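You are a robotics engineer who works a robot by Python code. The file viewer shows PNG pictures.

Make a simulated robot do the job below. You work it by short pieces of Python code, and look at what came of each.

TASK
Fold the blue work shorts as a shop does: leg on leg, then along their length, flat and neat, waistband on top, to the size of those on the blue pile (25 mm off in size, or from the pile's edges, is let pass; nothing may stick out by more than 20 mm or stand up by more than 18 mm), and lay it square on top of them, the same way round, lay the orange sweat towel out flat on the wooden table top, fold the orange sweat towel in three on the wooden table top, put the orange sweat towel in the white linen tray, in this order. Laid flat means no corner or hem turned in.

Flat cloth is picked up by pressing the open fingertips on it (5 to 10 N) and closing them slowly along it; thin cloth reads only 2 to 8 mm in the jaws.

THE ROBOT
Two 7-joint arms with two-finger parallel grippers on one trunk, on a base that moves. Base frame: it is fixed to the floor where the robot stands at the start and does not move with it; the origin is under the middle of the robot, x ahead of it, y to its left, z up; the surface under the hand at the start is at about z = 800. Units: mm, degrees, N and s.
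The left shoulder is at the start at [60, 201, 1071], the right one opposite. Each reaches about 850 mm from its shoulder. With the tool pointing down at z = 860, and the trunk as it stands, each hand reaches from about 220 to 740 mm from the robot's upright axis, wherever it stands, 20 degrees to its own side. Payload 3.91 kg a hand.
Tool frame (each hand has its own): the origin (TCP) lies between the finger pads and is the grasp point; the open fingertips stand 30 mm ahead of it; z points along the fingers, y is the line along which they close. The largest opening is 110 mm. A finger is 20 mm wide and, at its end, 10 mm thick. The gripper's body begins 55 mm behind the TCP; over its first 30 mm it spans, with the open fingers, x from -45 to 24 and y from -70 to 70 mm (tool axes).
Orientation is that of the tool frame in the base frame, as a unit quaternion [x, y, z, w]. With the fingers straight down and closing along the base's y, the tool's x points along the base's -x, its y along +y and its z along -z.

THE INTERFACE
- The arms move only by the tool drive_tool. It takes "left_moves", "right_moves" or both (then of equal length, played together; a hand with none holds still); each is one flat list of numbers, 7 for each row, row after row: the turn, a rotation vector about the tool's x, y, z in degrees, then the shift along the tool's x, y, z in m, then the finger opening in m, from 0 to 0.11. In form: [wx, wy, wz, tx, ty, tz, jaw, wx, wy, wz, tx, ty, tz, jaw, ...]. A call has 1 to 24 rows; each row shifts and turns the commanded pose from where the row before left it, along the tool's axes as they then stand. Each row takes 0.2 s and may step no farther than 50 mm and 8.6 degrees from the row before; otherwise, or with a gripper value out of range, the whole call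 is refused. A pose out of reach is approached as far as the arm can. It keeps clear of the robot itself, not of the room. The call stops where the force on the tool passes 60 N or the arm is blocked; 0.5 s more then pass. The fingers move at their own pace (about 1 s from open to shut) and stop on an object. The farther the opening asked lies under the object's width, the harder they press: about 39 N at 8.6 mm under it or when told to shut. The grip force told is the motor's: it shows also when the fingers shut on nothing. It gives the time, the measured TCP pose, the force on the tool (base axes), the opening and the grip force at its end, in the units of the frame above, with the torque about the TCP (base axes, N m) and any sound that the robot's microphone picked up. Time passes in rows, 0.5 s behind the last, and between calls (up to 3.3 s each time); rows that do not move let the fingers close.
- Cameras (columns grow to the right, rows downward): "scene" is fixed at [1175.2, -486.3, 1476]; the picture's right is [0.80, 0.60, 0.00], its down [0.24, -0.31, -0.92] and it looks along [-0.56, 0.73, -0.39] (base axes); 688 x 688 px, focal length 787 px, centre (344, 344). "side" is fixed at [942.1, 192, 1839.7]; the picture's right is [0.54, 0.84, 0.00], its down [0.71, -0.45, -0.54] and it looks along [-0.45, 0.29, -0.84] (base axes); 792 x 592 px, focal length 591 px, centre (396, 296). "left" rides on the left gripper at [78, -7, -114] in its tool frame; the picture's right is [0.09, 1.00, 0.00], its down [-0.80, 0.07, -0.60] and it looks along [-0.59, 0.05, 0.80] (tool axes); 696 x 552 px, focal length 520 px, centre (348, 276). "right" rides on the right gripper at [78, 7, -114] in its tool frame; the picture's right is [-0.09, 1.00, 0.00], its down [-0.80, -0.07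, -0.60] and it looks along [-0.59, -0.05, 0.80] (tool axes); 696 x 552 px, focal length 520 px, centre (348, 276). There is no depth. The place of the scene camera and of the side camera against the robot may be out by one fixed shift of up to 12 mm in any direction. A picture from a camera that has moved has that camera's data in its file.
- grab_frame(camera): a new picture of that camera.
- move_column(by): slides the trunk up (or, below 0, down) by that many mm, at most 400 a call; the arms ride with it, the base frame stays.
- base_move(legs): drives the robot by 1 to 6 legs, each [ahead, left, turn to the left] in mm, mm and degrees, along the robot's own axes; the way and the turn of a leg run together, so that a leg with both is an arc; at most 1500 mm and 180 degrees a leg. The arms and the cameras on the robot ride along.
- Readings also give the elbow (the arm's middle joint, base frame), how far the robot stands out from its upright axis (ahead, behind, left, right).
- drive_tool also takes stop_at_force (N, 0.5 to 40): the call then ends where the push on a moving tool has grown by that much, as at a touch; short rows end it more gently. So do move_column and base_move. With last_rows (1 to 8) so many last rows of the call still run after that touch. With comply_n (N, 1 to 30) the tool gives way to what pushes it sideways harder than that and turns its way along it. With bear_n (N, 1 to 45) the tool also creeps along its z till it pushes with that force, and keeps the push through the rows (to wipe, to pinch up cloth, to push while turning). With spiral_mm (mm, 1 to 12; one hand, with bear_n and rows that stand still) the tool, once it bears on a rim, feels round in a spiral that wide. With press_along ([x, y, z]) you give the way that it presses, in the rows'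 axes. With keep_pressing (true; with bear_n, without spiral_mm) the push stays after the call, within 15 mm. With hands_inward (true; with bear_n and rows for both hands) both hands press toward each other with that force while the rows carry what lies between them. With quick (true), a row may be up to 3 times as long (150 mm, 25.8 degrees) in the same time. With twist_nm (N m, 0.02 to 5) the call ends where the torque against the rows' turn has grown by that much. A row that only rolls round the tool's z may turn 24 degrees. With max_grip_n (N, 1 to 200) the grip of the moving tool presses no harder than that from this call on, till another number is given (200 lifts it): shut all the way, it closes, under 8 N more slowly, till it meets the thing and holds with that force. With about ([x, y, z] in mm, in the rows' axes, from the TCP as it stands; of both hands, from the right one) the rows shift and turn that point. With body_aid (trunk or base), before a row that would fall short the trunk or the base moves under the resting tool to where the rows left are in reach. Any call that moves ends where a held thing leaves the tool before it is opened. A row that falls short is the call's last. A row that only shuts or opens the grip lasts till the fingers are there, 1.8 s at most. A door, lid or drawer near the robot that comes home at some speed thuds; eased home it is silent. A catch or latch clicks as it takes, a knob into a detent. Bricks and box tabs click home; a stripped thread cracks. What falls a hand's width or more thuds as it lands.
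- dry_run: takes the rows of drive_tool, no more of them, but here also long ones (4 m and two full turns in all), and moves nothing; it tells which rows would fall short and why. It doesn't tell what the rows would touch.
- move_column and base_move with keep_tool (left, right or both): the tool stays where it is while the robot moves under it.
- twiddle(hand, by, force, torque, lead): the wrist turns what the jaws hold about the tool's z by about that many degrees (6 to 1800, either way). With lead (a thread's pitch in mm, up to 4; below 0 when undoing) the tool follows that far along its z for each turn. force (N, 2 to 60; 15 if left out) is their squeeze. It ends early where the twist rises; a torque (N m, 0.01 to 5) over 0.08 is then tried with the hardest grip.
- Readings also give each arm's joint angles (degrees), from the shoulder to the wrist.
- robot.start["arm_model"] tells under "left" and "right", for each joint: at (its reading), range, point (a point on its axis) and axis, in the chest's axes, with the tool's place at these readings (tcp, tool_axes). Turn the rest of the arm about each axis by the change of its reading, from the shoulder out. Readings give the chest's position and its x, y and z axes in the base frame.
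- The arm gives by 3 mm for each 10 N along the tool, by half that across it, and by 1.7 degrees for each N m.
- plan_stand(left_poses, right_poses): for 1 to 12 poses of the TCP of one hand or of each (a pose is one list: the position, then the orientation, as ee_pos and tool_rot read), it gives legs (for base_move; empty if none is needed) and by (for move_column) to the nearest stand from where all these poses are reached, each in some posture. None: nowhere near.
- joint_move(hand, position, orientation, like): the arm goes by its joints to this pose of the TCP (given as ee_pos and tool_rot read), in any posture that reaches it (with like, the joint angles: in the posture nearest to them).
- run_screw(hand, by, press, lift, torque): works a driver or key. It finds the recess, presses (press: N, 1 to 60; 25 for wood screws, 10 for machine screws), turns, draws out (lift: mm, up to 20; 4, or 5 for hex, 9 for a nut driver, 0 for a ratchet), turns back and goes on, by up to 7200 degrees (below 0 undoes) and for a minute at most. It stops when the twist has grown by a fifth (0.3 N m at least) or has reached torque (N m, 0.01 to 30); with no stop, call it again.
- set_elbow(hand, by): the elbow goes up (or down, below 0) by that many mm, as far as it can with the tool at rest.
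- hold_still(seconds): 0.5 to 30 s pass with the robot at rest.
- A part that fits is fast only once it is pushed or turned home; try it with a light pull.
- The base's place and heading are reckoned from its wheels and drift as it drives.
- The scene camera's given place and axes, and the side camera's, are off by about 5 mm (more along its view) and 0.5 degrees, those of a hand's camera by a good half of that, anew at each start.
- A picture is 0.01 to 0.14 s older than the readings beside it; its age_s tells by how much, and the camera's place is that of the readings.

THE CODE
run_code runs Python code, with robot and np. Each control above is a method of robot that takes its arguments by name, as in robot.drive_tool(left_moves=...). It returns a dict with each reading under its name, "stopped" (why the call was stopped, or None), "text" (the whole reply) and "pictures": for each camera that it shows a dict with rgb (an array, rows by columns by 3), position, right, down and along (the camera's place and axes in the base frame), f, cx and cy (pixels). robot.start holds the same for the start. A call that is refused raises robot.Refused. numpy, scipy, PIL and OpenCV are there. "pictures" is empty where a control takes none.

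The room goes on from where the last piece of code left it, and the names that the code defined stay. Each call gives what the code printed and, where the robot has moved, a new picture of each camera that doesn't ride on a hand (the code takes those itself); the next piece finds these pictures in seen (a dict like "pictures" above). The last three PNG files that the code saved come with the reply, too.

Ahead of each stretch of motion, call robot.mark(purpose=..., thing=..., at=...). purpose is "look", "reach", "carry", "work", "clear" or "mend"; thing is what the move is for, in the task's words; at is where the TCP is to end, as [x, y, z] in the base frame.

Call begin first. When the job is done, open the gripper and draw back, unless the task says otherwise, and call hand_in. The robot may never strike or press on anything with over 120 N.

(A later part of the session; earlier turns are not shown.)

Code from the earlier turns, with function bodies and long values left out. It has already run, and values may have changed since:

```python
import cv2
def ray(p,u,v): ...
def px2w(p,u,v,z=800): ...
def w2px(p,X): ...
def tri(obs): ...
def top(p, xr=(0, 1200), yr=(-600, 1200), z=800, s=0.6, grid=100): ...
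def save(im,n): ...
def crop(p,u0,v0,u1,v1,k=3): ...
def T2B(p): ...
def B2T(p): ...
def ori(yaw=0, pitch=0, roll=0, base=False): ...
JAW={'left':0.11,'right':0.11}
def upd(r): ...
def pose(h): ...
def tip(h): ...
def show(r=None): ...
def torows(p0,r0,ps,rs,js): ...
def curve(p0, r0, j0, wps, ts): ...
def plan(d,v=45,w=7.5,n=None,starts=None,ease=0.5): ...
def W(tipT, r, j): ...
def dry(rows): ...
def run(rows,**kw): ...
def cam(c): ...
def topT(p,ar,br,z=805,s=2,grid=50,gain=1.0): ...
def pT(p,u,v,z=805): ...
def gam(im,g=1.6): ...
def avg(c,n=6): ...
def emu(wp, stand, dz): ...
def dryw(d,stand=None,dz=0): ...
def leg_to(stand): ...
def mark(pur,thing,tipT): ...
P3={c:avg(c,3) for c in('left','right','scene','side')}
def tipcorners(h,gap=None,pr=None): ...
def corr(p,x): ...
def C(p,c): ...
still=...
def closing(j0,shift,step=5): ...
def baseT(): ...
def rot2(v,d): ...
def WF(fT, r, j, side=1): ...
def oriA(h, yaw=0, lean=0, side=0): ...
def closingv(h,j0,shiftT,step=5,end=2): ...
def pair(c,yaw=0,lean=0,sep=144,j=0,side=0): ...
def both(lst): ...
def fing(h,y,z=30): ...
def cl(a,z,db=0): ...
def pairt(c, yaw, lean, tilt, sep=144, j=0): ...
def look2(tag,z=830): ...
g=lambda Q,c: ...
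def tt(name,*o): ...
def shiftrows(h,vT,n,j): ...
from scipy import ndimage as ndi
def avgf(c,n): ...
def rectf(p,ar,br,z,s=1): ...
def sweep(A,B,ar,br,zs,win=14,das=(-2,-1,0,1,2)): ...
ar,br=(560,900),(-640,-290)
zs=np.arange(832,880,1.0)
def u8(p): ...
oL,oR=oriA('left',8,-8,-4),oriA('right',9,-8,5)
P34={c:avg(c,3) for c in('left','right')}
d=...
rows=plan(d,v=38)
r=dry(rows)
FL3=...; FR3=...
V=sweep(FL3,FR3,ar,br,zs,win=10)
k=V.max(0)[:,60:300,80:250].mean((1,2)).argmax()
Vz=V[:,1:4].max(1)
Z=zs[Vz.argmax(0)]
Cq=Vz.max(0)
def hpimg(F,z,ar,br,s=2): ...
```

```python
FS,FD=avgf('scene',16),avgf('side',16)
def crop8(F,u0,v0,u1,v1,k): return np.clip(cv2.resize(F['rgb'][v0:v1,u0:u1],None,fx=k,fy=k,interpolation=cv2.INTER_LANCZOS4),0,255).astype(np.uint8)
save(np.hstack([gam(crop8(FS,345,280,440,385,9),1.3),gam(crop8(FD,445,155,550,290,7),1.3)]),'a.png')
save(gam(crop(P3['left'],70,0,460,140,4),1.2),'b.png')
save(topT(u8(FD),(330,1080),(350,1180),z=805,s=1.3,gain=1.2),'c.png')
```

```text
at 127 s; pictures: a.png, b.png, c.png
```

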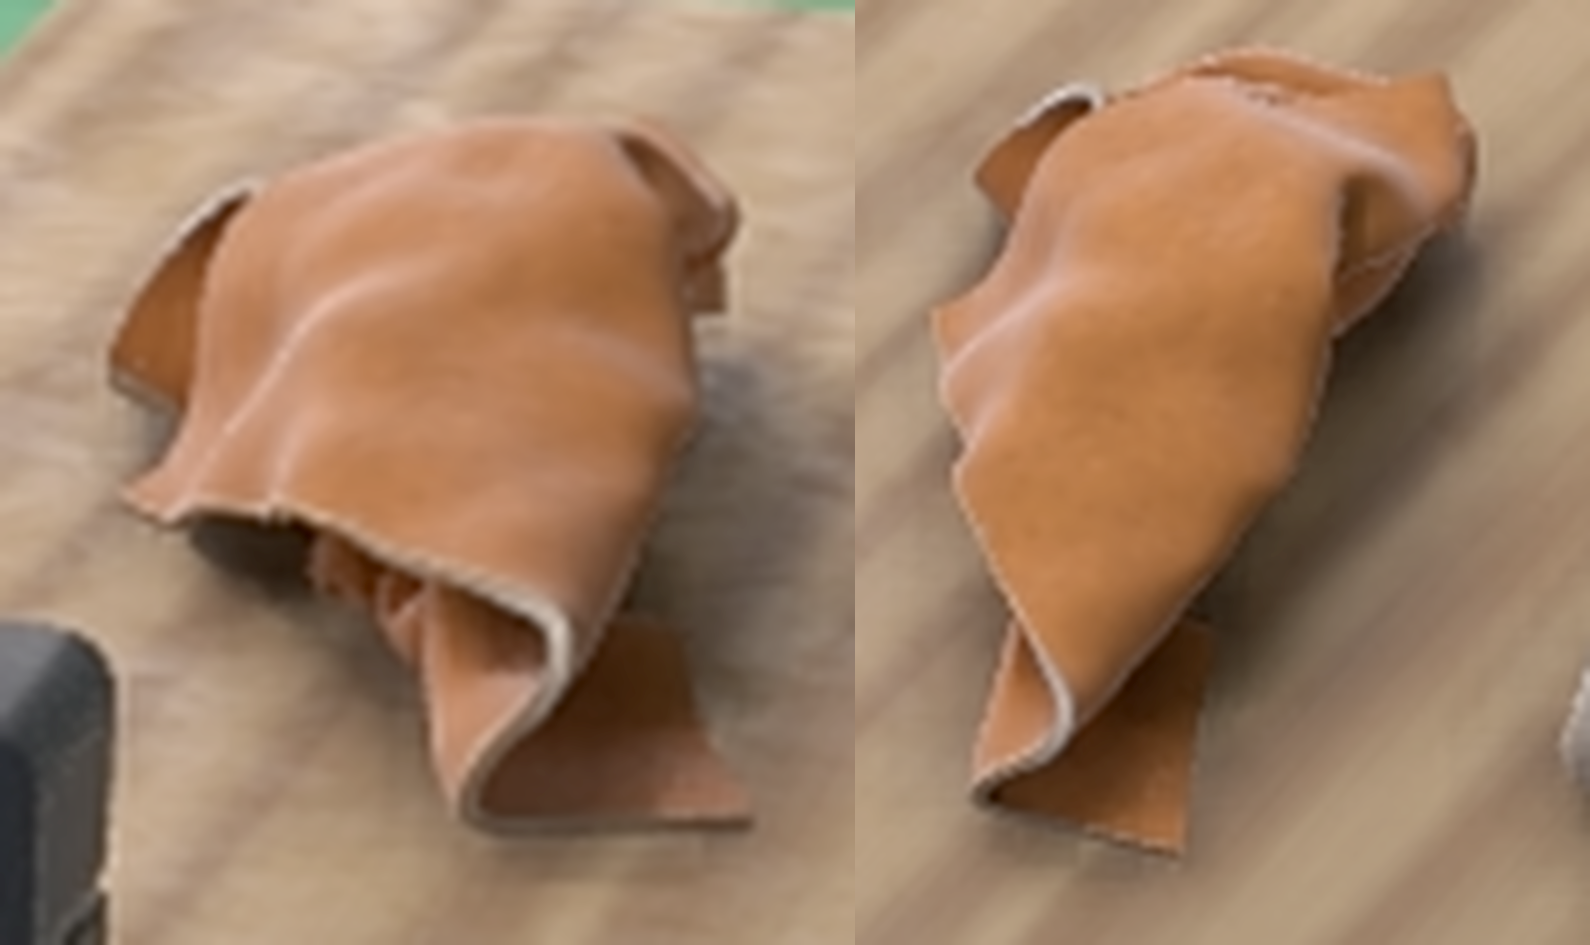

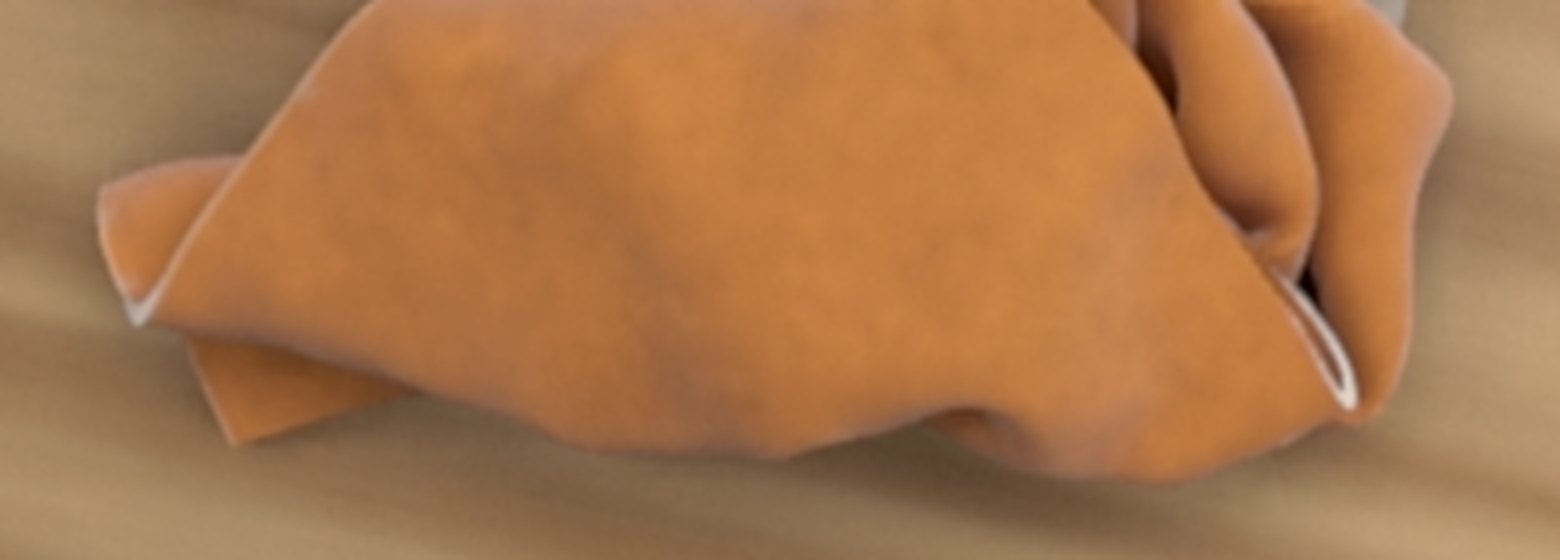

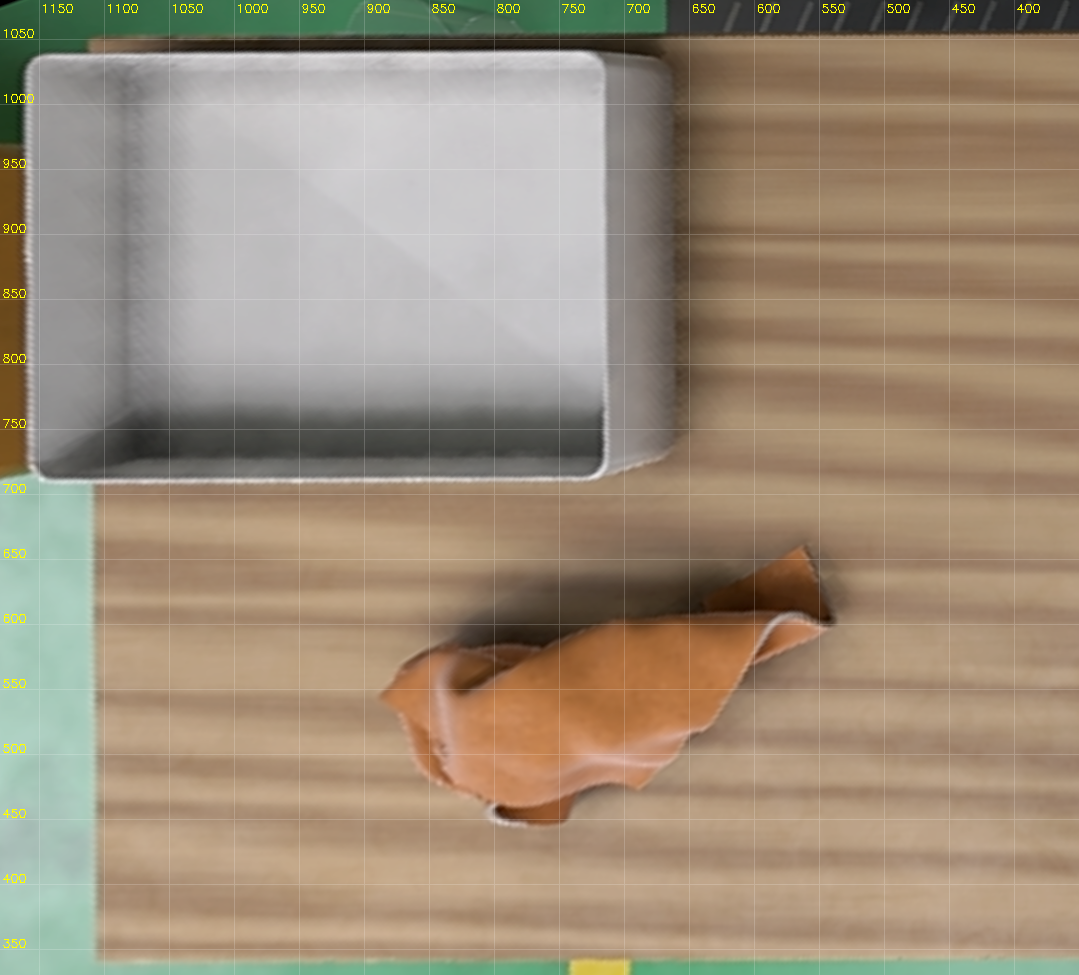

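```python
sc_=lambda x,y:(FS,345+x/9-0.45,280+y/9-0.45);sd_=lambda x,y:(FD,445+(x-855)/7-0.43,155+y/7-0.43)
tt('A',sc_(752,822),sd_(1183,856));tt('S low',sc_(463,808),sd_(978,792));tt('S top',sc_(563,640),sd_(1068,712))
tt('kink1',sc_(280,505),sd_(958,470));tt('kink2',sc_(180,515),sd_(945,385));tt('B',sc_(122,492),sd_(933,312));tt('C?',sc_(112,375),sd_(975,178));tt('C top',sc_(250,188),sd_(1095,95))
tt('tray rim near-right',(FS,476,325),(FD,553,244));tt('tray rim far-right',(FS,633,345),(FD,691,325));tt('tray rim far-left',(FS,635,280),(FD,771,200));tt('tray rim near-left',(FS,504,268),(FD,644,139))
```

```text
A [659.8 563.6 802.8] [[0.7, 0.2], [-0.5, -0.3]]
S low [600.  540.1 807.3] [[0.4, 0.2], [-0.3, -0.2]]
S top [615.7 559.2 842. ] [[0.1, 0.1], [-0.1, -0.1]]
kink1 [534.6 613.9 840.8] [[0.2, 0.1], [-0.1, -0.1]]
kink2 [498.2 658.3 815. ] [[0.8, 0.3], [-0.6, -0.4]]
B [473.4 687.7 806.2] [[0.4, 0.2], [-0.3, -0.2]]
C? [453.9 736.9 815.8] [[0.2, 0.1], [-0.1, -0.1]]
C top [484.8 751.9 863.5] [[0.4, 0.2], [-0.4, -0.2]]
tray rim near-right [730.1 668.9 869.9] [[0.4, 0.1], [-0.3, -0.2]]
tray rim far-right [1032.1  671.6  868.6] [[0.7, 0.1], [-0.6, -0.3]]
tray rim far-left [1031.7 1071.6  871.8] [[0.1, 0.0], [-0.1, -0.0]]
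tray rim near-left [ 728.3 1072.6  867.5] [[1.3, 0.3], [-1.2, -0.7]]
at 127 s; pictures: none, as the robot has not moved
```

```python
mark('reach','orange sweat towel',[645,573,803])
s5=(175,600,0)
r=upd(robot.base_move(legs=[leg_to(s5)]));show()
P35={c:avg(c,3) for c in('left','right')}
d={'left':[W([540,715,960],ori(-62,0,-2),55),W([492,690,890],ori(-50),38)],
   'right':[W([630,480,960],ori(55,0,5),60),W([642,571,880],ori(22),38)]}
rows=plan(d,v=38,w=8,ease=0.4);r=dry(rows)
save(np.hstack([gam(P35['left']['rgb'],1.1),gam(P35['right']['rgb'],1.1)]),'l.png')
```

```text
left tipT [ 628.5  727.7 1059.7] F [-0.2 -0.3 -0.4] gap 99.7 grip 0.1 q [7.9, 28.6, 30.3, 96.1, -28.2, 65.4, -54.9]
right tipT [ 608.2  342.4 1019.4] F [-0.4 -0.1 -0.5] gap 100.3 grip 0.0 q [20.4, 20.4, 12.2, 101.2, -12.1, 58.9, -94.4]
baseT [168.  600.7] 1.0 chest z 1126.6 stopped None t 132.2
12 rows: every row is in reach
at 132 s; pictures: scene, side, l.png
```

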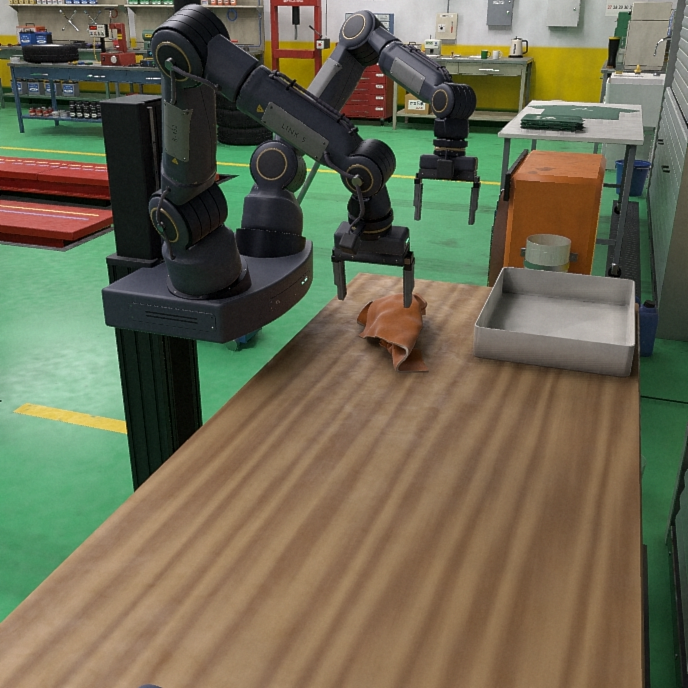

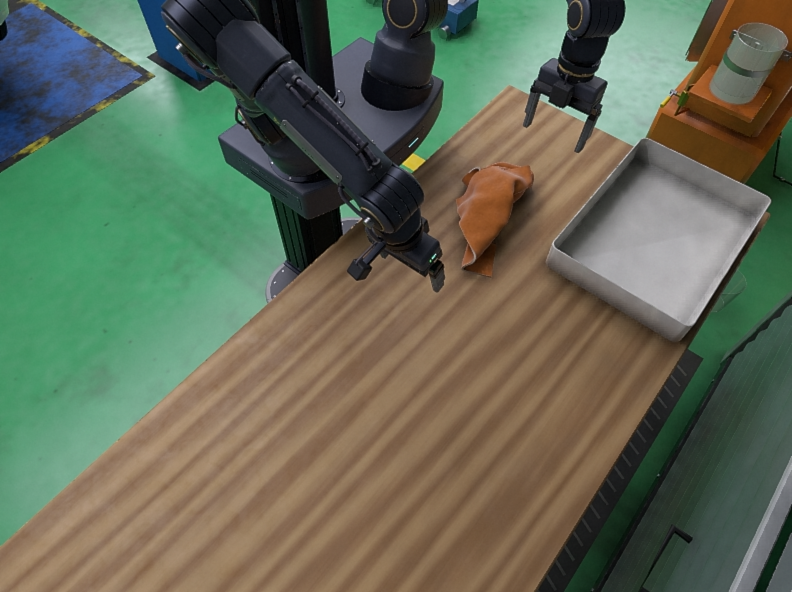

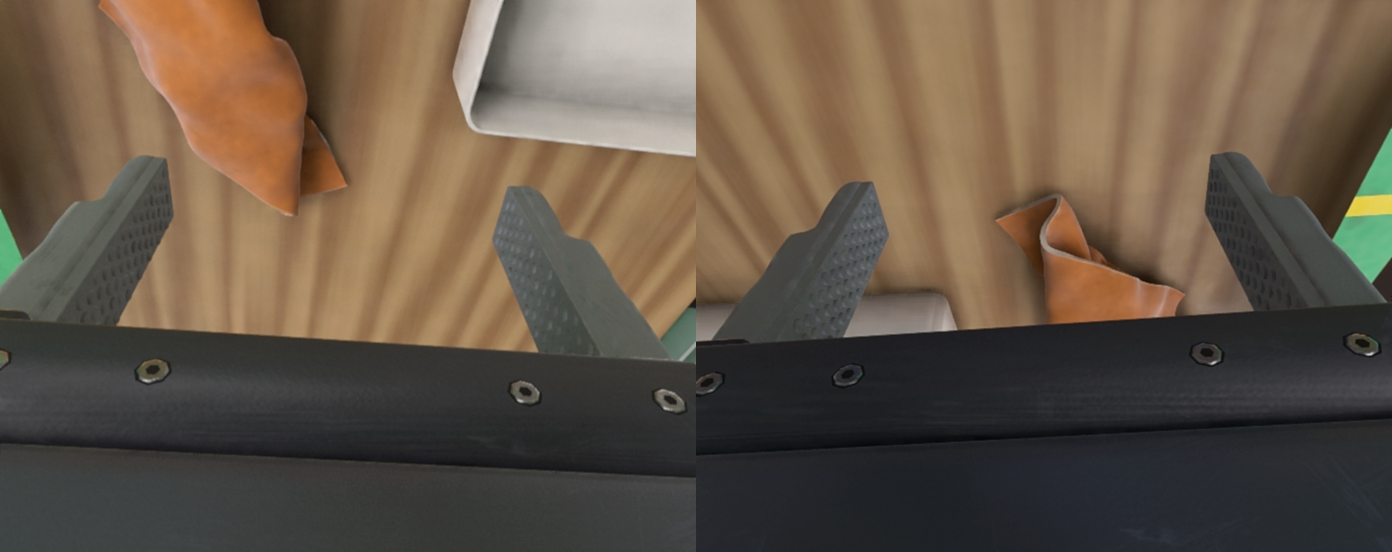

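```python
L,Rr=g(P35,'left'),g(P35,'right')
tt('A',(L,347,185),(Rr,299,220));tt('B',(L,99,7),(Rr,489,295));print(pT(L,347,185,803),pT(Rr,299,220,803),pT(L,99,7,806),pT(Rr,489,295,806),pT(L,472,126,870))
run(rows);show()
P36={c:avg(c,4) for c in('left','right')}
save(np.hstack([gam(P36['left']['rgb'],1.1),gam(P36['right']['rgb'],1.1)]),'l.png')
```

```text
A [652.2 559.1 804.6] [[0.1, 0.0], [0.2, -0.1]]
B [462.8 679.5 806.7] [[-0.7, 0.1], [-0.4, -0.2]]
[652.3 558.  803. ] [652.5 560.6 803. ] [463.  679.4 806. ] [462.  680.6 806. ] [722.3 662.9 870. ]
left tipT [492.  690.1 889.8] F [-0.   0.2 -0.2] gap 37.8 grip 0.0 q [-16.8, 39.3, 6.7, 127.6, -49.3, 30.5, 17.6]
right tipT [642.6 571.6 879.9] F [-0.6 -0.2  0.2] gap 37.4 grip 0.2 q [-26.8, 54.6, -9.3, 94.0, -17.8, 40.4, 14.4]
baseT [168.  600.6] 1.0 chest z 1126.6 stopped None t 135.3
at 135 s; pictures: scene, side, l.png
```

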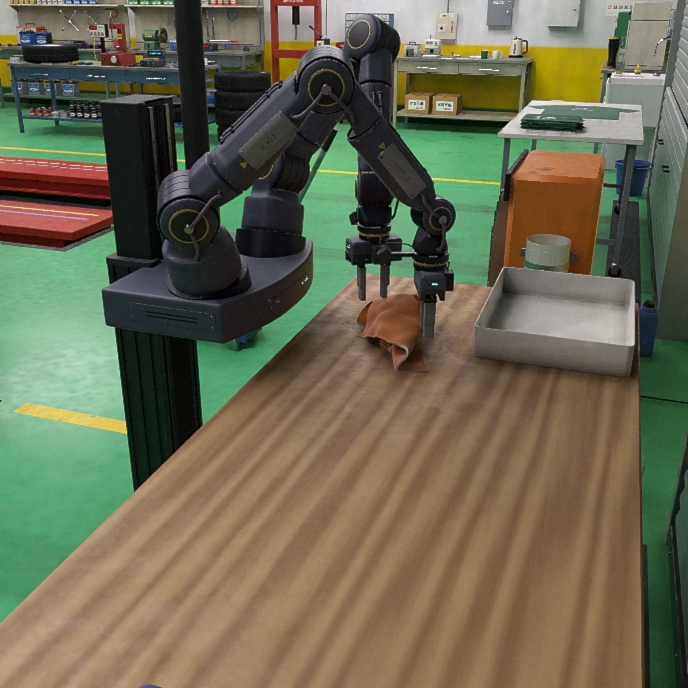

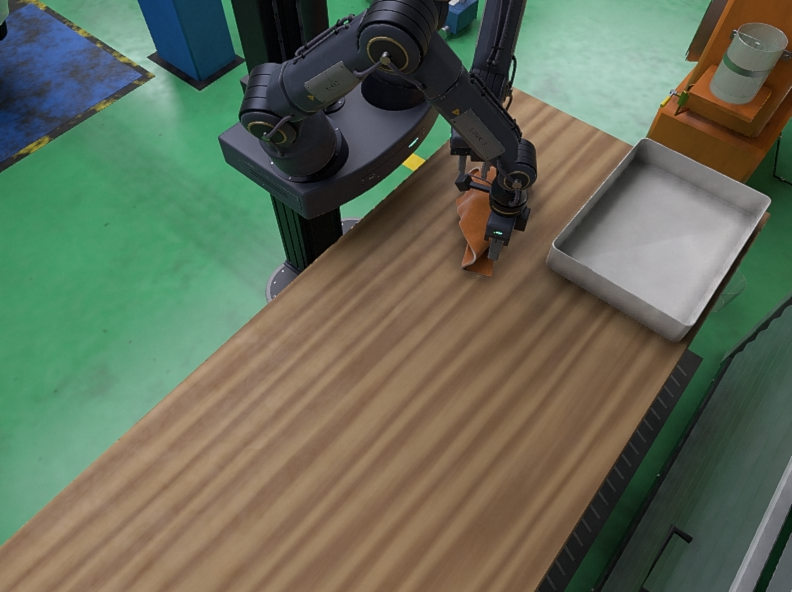

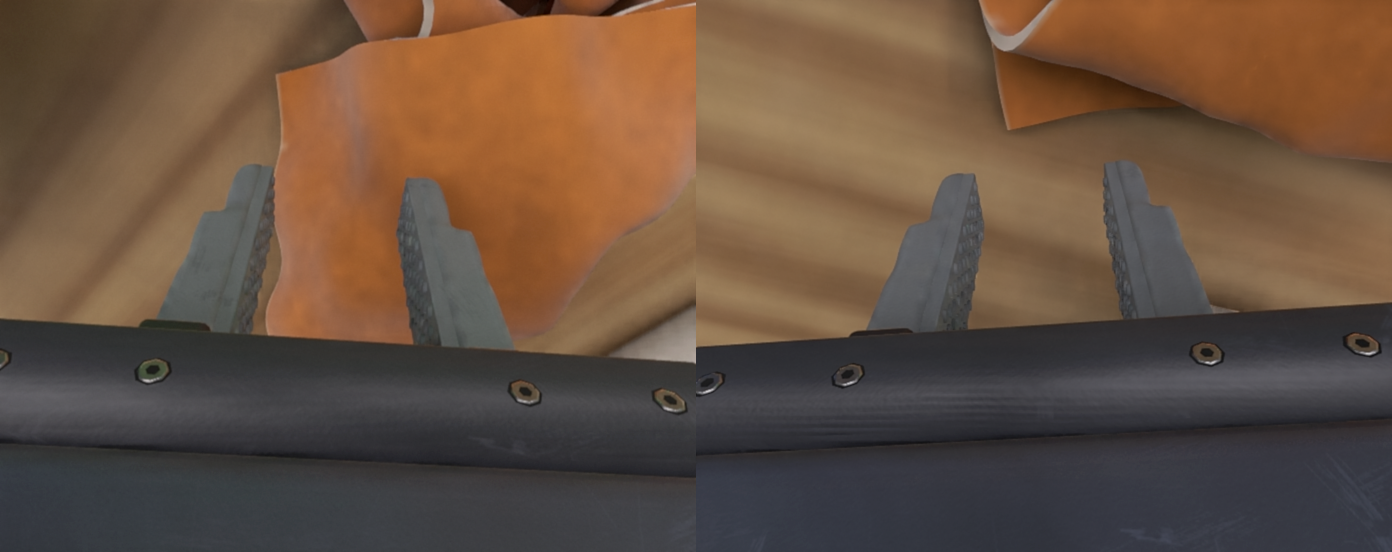

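```python
DRIFT=np.array([-9,-6,0.])
L,Rr=g(P36,'left'),g(P36,'right')
tt('B',(L,276,74),(g(P35,'left'),99,7),(g(P35,'right'),489,295));tt('A',(Rr,312,129),(g(P35,'left'),347,185),(g(P35,'right'),299,220))
print('B AB-edge',pT(L,282,140,812),pT(L,275,200,825),'side edge',pT(L,340,55,815),pT(L,365,42,820),pT(L,430,38,835),pT(L,430,38,820),'under',pT(L,365,40,803),pT(L,345,0,803),pT(L,427,30,815))
print('A AB-edge',pT(Rr,298,45,803),'side edge',pT(Rr,400,112,803),pT(Rr,480,106,803),'S top',pT(Rr,310,48,842),pT(Rr,400,72,845),pT(Rr,480,102,850))
save(gam(crop(P36['left'],240,0,560,220,4),1.3),'a.png')
save(gam(crop(P35['right'],270,170,520,330,5),1.5),'b.png')
```

```text
B [462.7 680.1 806.3] [[-1.2, 1.4], [-0.8, -1.1], [-0.4, -0.1]]
A [652.4 559.2 804.7] [[0.0, -1.1], [0.3, 0.0], [-0.0, 0.2]]
B AB-edge [482.1 663.1 812. ] [495.6 644.7 825. ] side edge [474.8 706.7 815. ] [477.4 717.6 820. ] [489.8 736.6 835. ] [493.6 735.9 820. ] under [479.8 715.9 803. ] [463.8 720.4 803. ] [491.8 736.7 815. ]
A AB-edge [621.9 545.4 803. ] side edge [635.3 593.5 803. ] [622.9 625.1 803. ] S top [612.2 550.3 842. ] [610.  580.7 845. ] [610.1 608.7 850. ]
at 135 s; pictures: a.png, b.png
```

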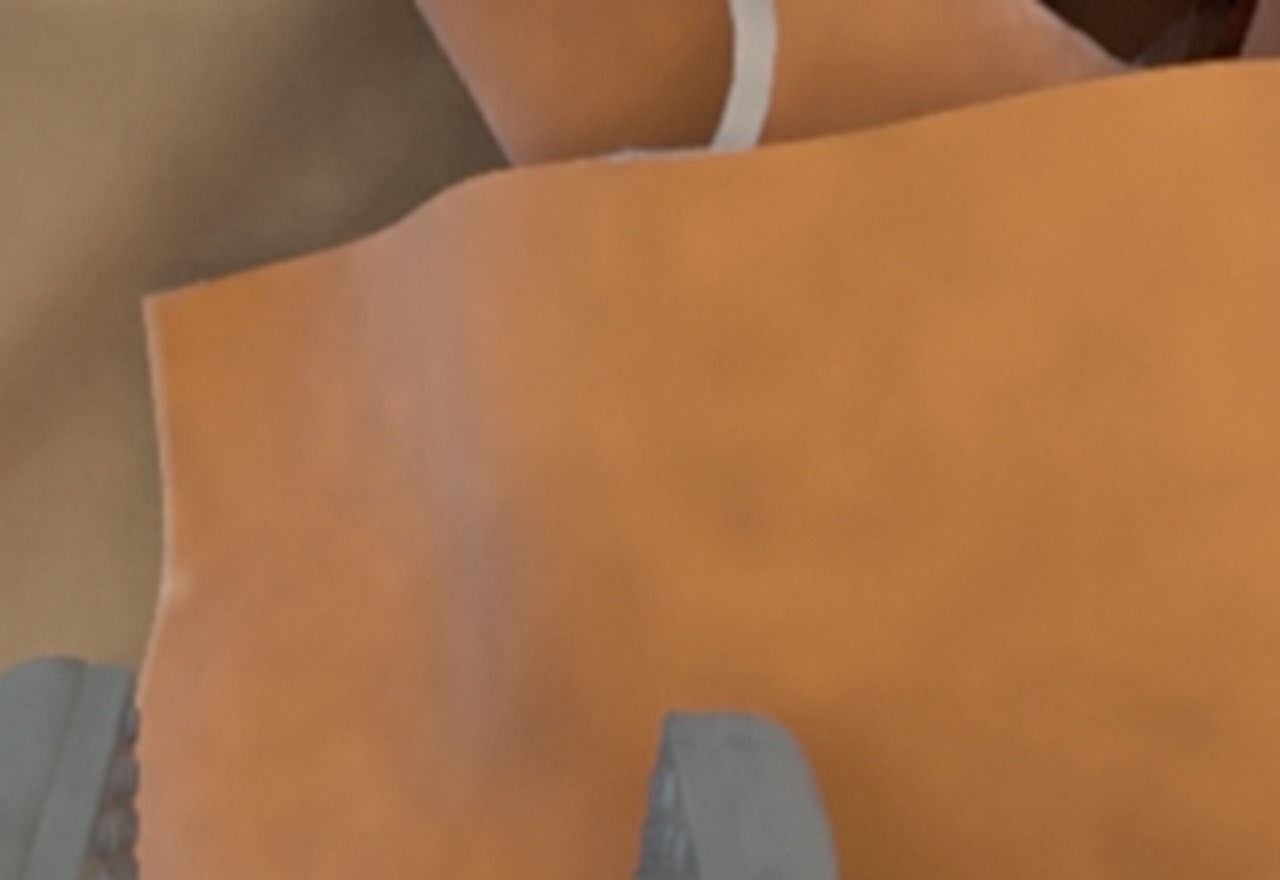

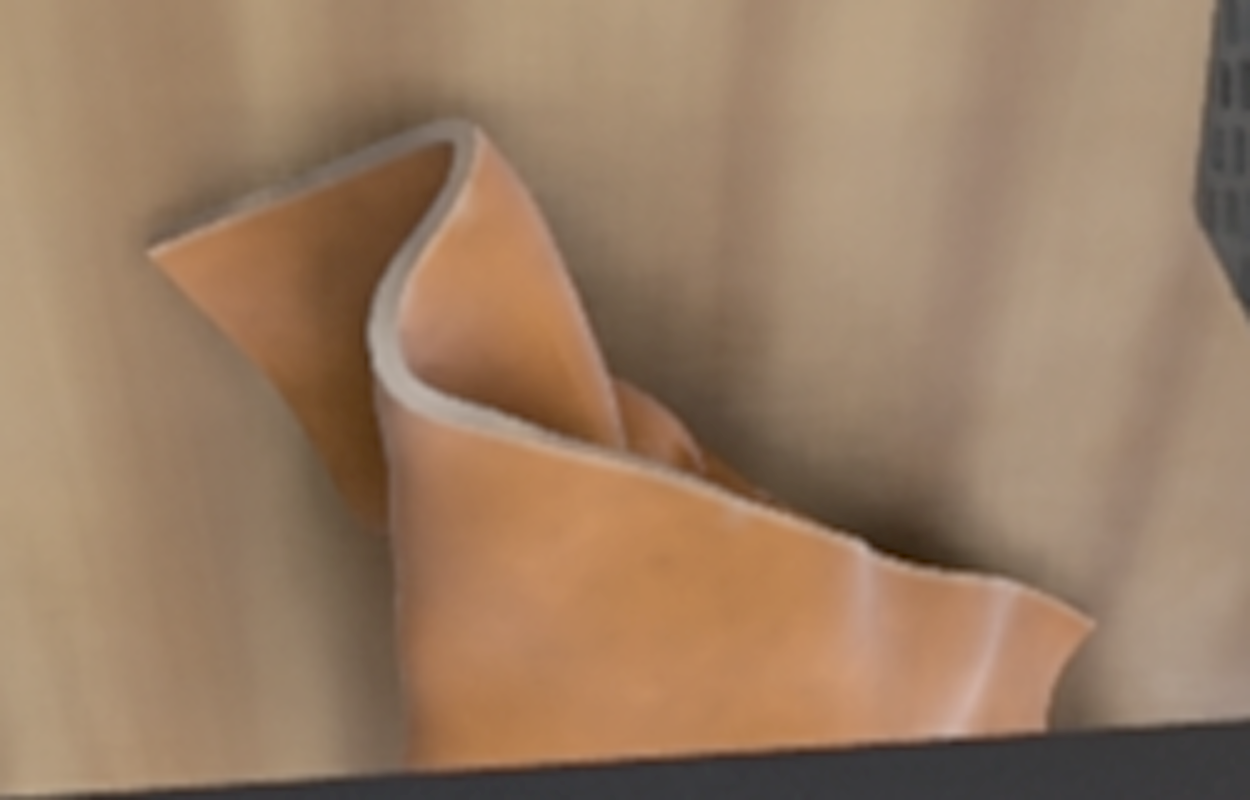

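```python
oA,oB=ori(24,0,4),ori(-41,0,4)
gA=np.array([633.5,567.5]);gB=np.array([481.5,680.5])
d={'left':[W([*gB,850],oB,38),W([*gB,810],oB,38)],'right':[W([*(gA+[3,0]),848],oA,38),W([*gA,809],oA,38)]}
rows=plan(d,v=20);r=dry(rows)
if 'every row' in r['text']:
    run(rows);show()
    r=upd(robot.drive_tool(left_moves=still(.038,5),right_moves=still(.038,5),bear_n=6));show()
    P37={c:avg(c,3) for c in('left','right')}
    save(np.hstack([gam(P37['left']['rgb'],1.2),gam(P37['right']['rgb'],1.2)]),'l.png')
```

```text
5 rows: every row is in reach
left tipT [482.1 680.9 810.9] F [-0.2  0.2  1.1] gap 37.8 grip 0.1 q [-36.2, 57.7, -14.0, 127.0, -65.7, 11.0, 51.4]
right tipT [633.5 567.1 808.9] F [-0.1 -0.1  0. ] gap 37.4 grip 0.0 q [-20.0, 62.3, -7.1, 94.4, -17.6, 30.7, 9.6]
baseT [168.  600.6] 1.0 chest z 1127.1 stopped None t 136.8
left tipT [482.  681.2 807.2] F [-0.3  0.4  3. ] gap 37.8 grip 0.1 q [-37.0, 58.7, -15.0, 126.8, -66.2, 9.9, 52.1]
right tipT [632.9 567.8 804.2] F [-1.3  0.5  6.5] gap 37.4 grip 0.0 q [-20.0, 63.1, -7.3, 94.2, -17.7, 30.2, 9.7]
baseT [168.  600.6] 1.0 chest z 1127.1 stopped None t 138.5
at 138 s; pictures: scene, side, l.png
```

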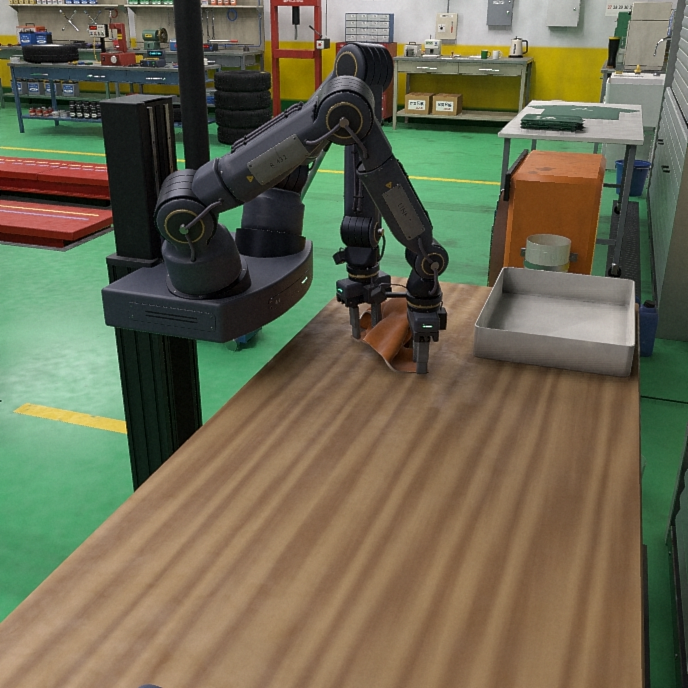

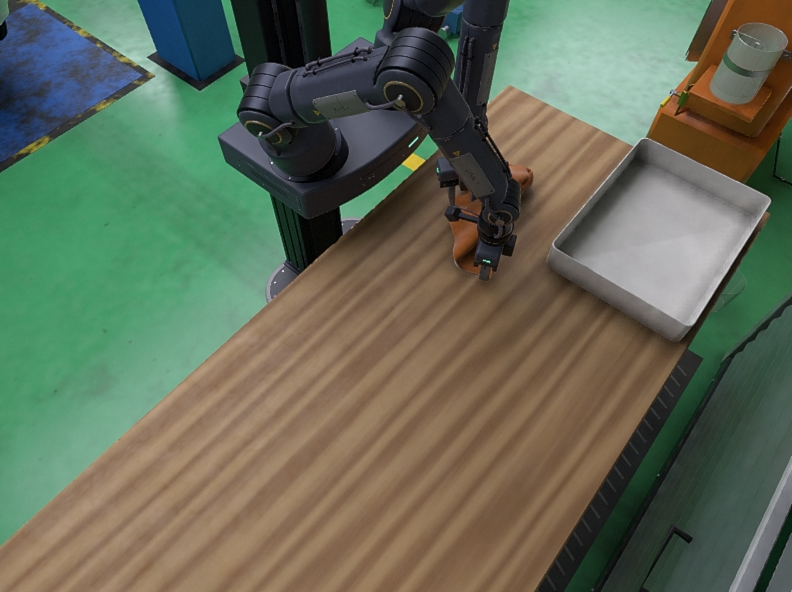

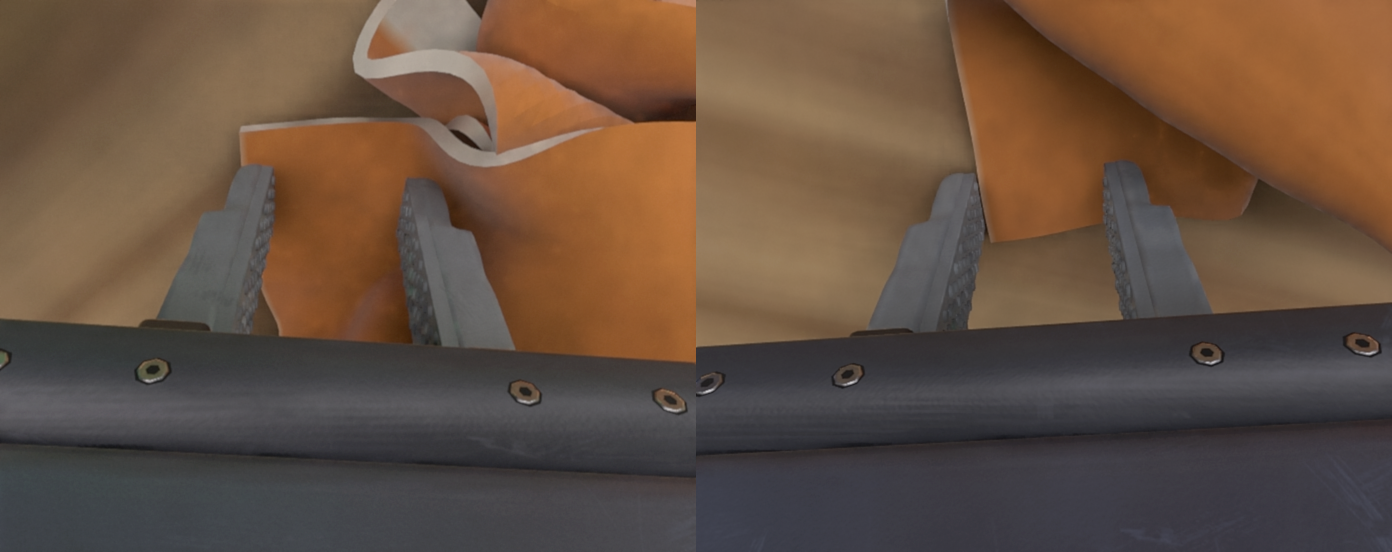

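```python
mark('work','orange sweat towel',[628,580,804])
nA=np.array([*rot2([0,1],24),0]);nB=np.array([*rot2([0,1],-41),0])
r=upd(robot.drive_tool(left_moves=still(.038,3)+closingv('left',38,nB*12,step=4.75),right_moves=still(.038,3)+closingv('right',38,nA*12,step=4.75),bear_n=6));JAW.update(left=0,right=0);show()
P38={c:avg(c,3) for c in('left','right')}
save(np.hstack([gam(crop(P38['left'],150,30,550,345,2),1.2),gam(crop(P38['right'],150,30,550,345,2),1.2)]),'l.png')
```

```text
left tipT [489.7 690.3 806. ] F [-0.7  0.   4.9] gap 5.7 grip 7.9 q [-35.0, 58.3, -15.5, 126.3, -66.7, 9.9, 50.6]
right tipT [628.8 578.6 803.7] F [ 0.3 -1.8  6.4] gap 5.3 grip 7.9 q [-21.6, 63.6, -7.3, 94.3, -17.5, 29.8, 10.9]
baseT [168.  600.6] 1.0 chest z 1127.1 stopped None t 146.3
at 146 s; pictures: scene, side, l.png
```

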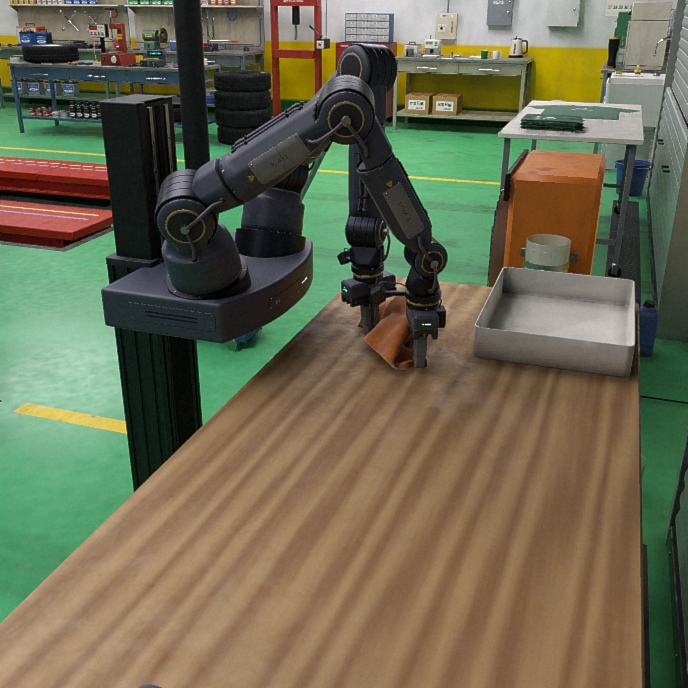

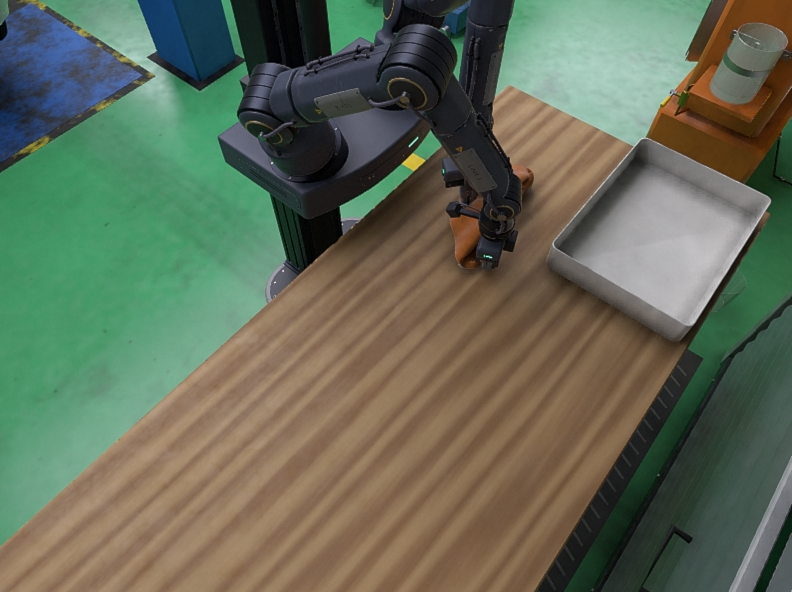

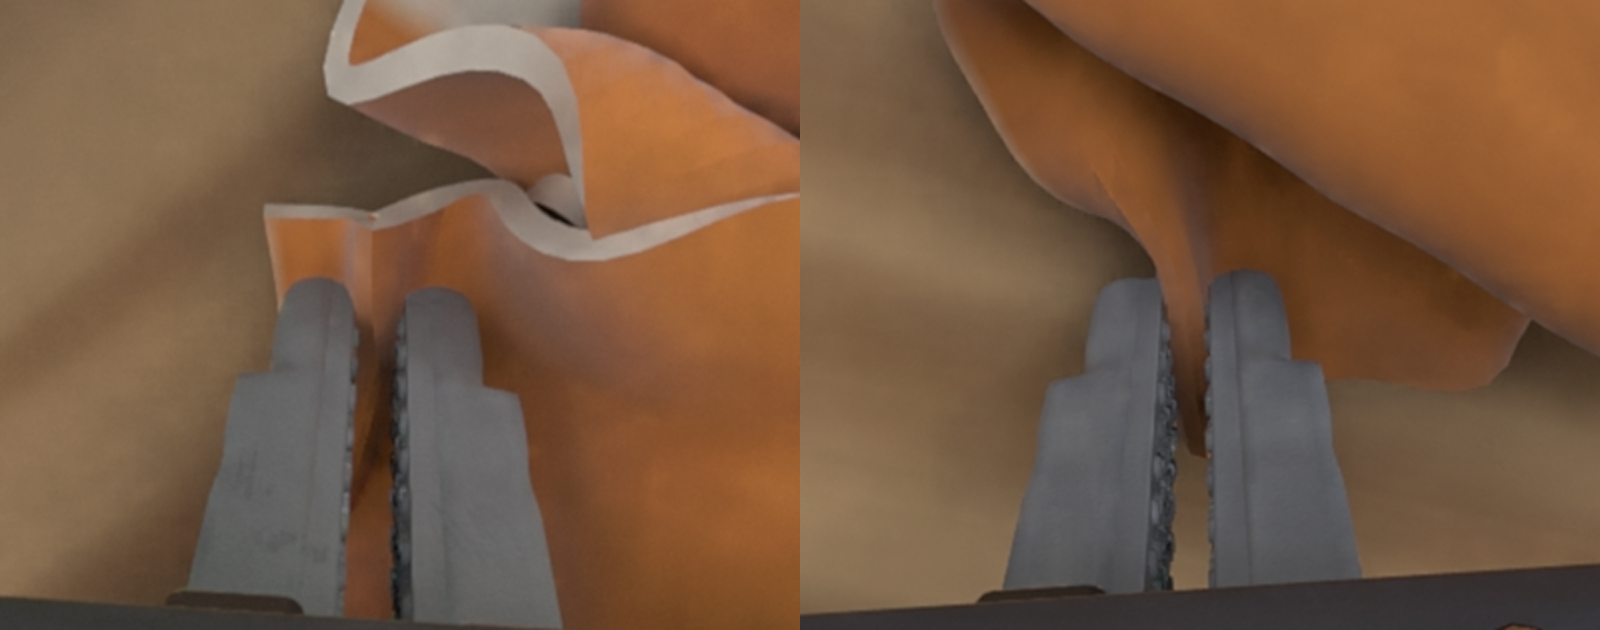

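```python
mark('work','orange sweat towel',[590,560,1380])
d={'left':[W([492,690,860],ori(-48,0,3),0),W([540,700,1000],ori(-72,0,0),0),W([585,700,1160],oriA('left',0,5),0)],
   'right':[W([645,552,858],ori(2,0,3),0),W([630,475,1000],ori(-46,0,0),0),W([585,430,1160],oriA('left',0,5),0)]}
rows=plan(d,v=30,w=7.5,ease=0.3);r=dry(rows)
if 'every row' in r['text']:
    run(rows);show()
    P39={c:avg(c,2) for c in('left','right','scene','side')}
    save(np.hstack([gam(P39['left']['rgb'],1.2),gam(P39['right']['rgb'],1.2)]),'l.png')
    save(gam(crop(P39['scene'],300,130,540,420,4),1.3),'a.png')
```

```text
18 rows: every row is in reach
left tipT [ 586.5  700.9 1158.1] F [-0.5 -0.2 -0.8] gap 5.5 grip 6.1 q [-5.7, 18.6, 30.1, 94.1, -28.6, 78.9, -49.1]
right tipT [ 585.9  428.2 1156.3] F [-0.4  0.  -0.6] gap 5.3 grip 6.9 q [-57.3, 12.1, -45.7, 98.3, -12.2, 72.7, 106.0]
baseT [168.  600.6] 1.0 chest z 1127.0 stopped None t 150.4
at 152 s; pictures: scene, side, l.png, a.png
```

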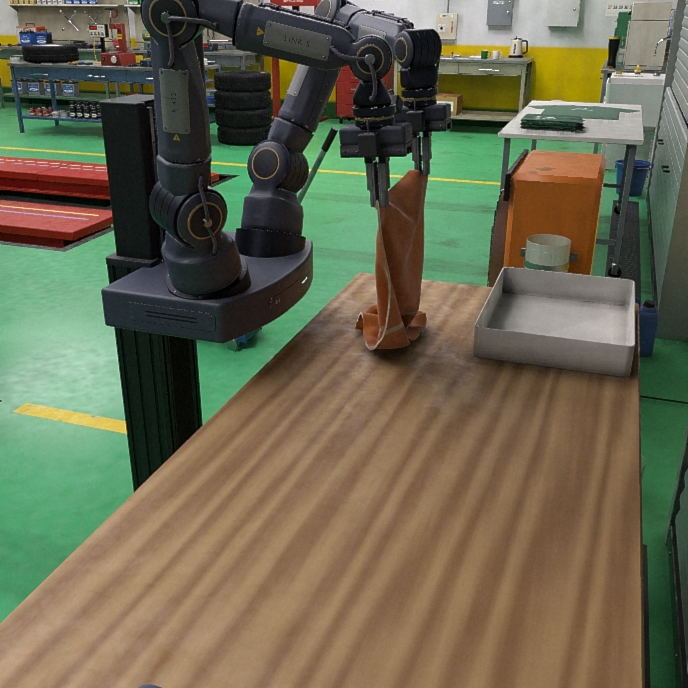

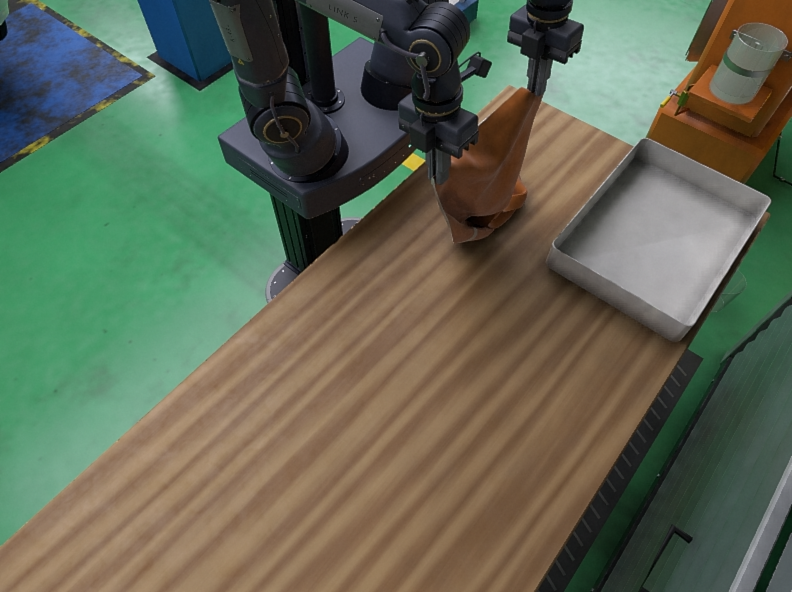

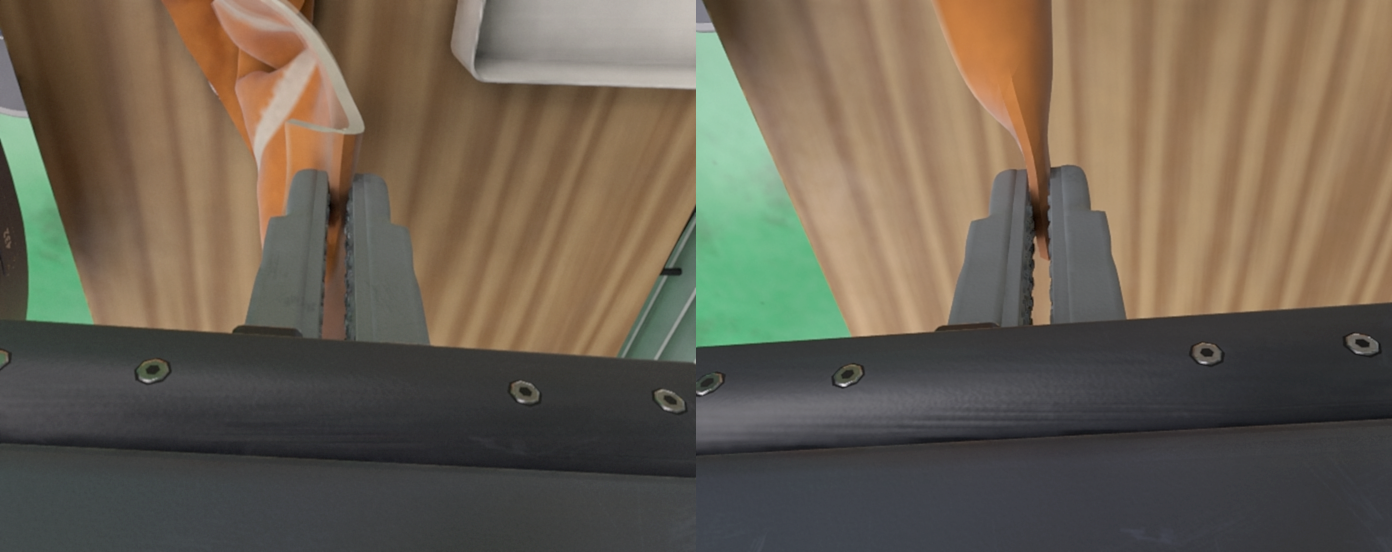

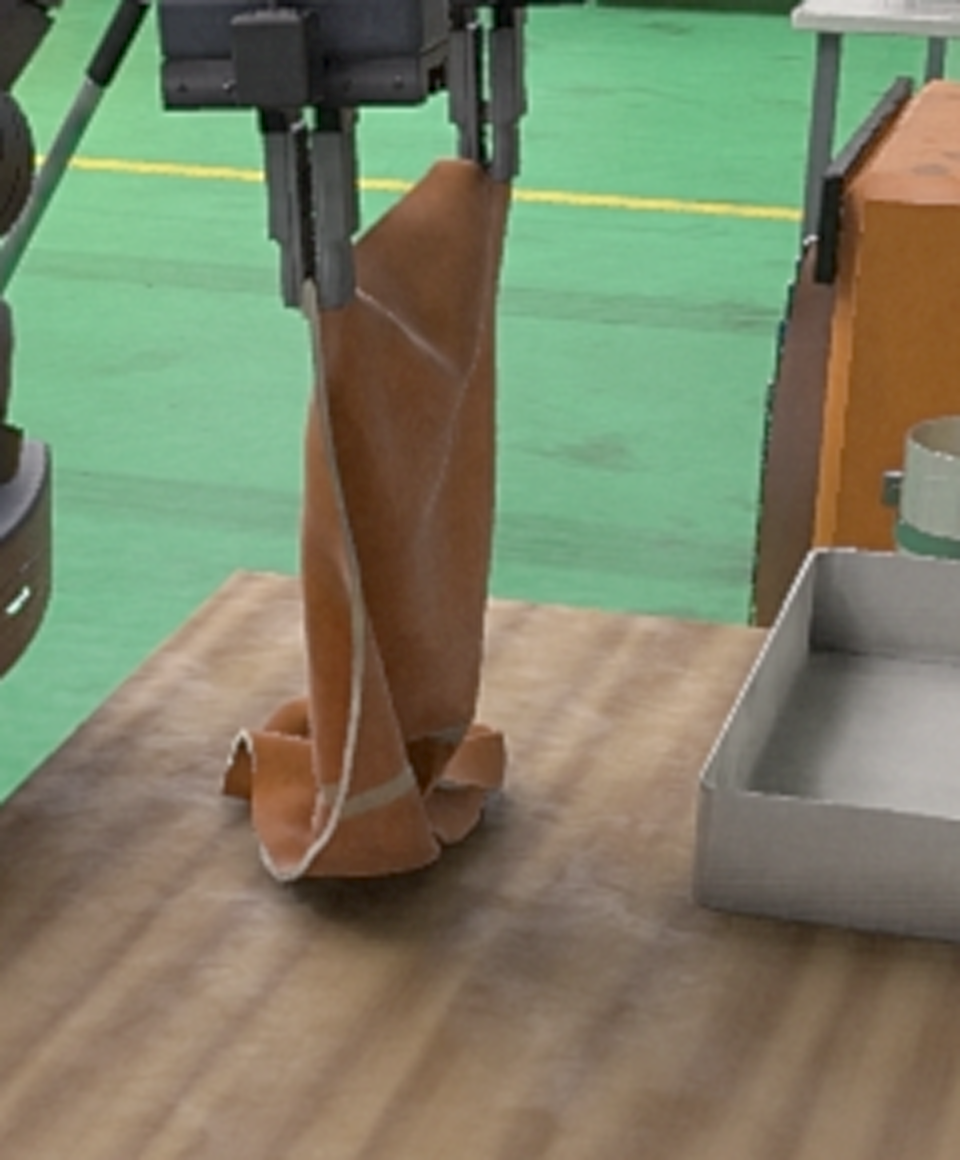

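```python
def tp(c,sep,lean,j=0,yaw=0):
    u=np.array([*rot2([0,sep/2],yaw),0]);o=oriA('left',yaw,lean)
    return W(np.array(c)+u,o,j),W(np.array(c)-u,o,j)
rows=plan(both([tp([610,560,1380],298,15)]),v=32);r=dry(rows)
if 'every row' in r['text']:
    run(rows);show()
    P40={c:cam(c) for c in('left','right','scene','side')}
    save(np.hstack([gam(P40['left']['rgb'],1.2),gam(P40['right']['rgb'],1.2)]),'l.png')
    save(gam(crop(P40['scene'],300,40,540,420,3),1.3),'a.png')
```

```text
8 rows: every row is in reach
left tipT [ 610.1  708.  1379.9] F [-0.4 -3.8 -1. ] gap 5.5 grip 6.9 q [-20.7, 22.1, 31.8, 51.1, -38.3, 111.0, -56.3]
right tipT [ 610.3  413.9 1380.3] F [-0.9  4.7 -0.6] gap 5.3 grip 7.6 q [-57.0, 15.0, -42.2, 55.2, -13.4, 103.9, 100.3]
baseT [168.  600.6] 1.0 chest z 1127.0 stopped None t 153.8
at 155 s; pictures: scene, side, l.png, a.png
```

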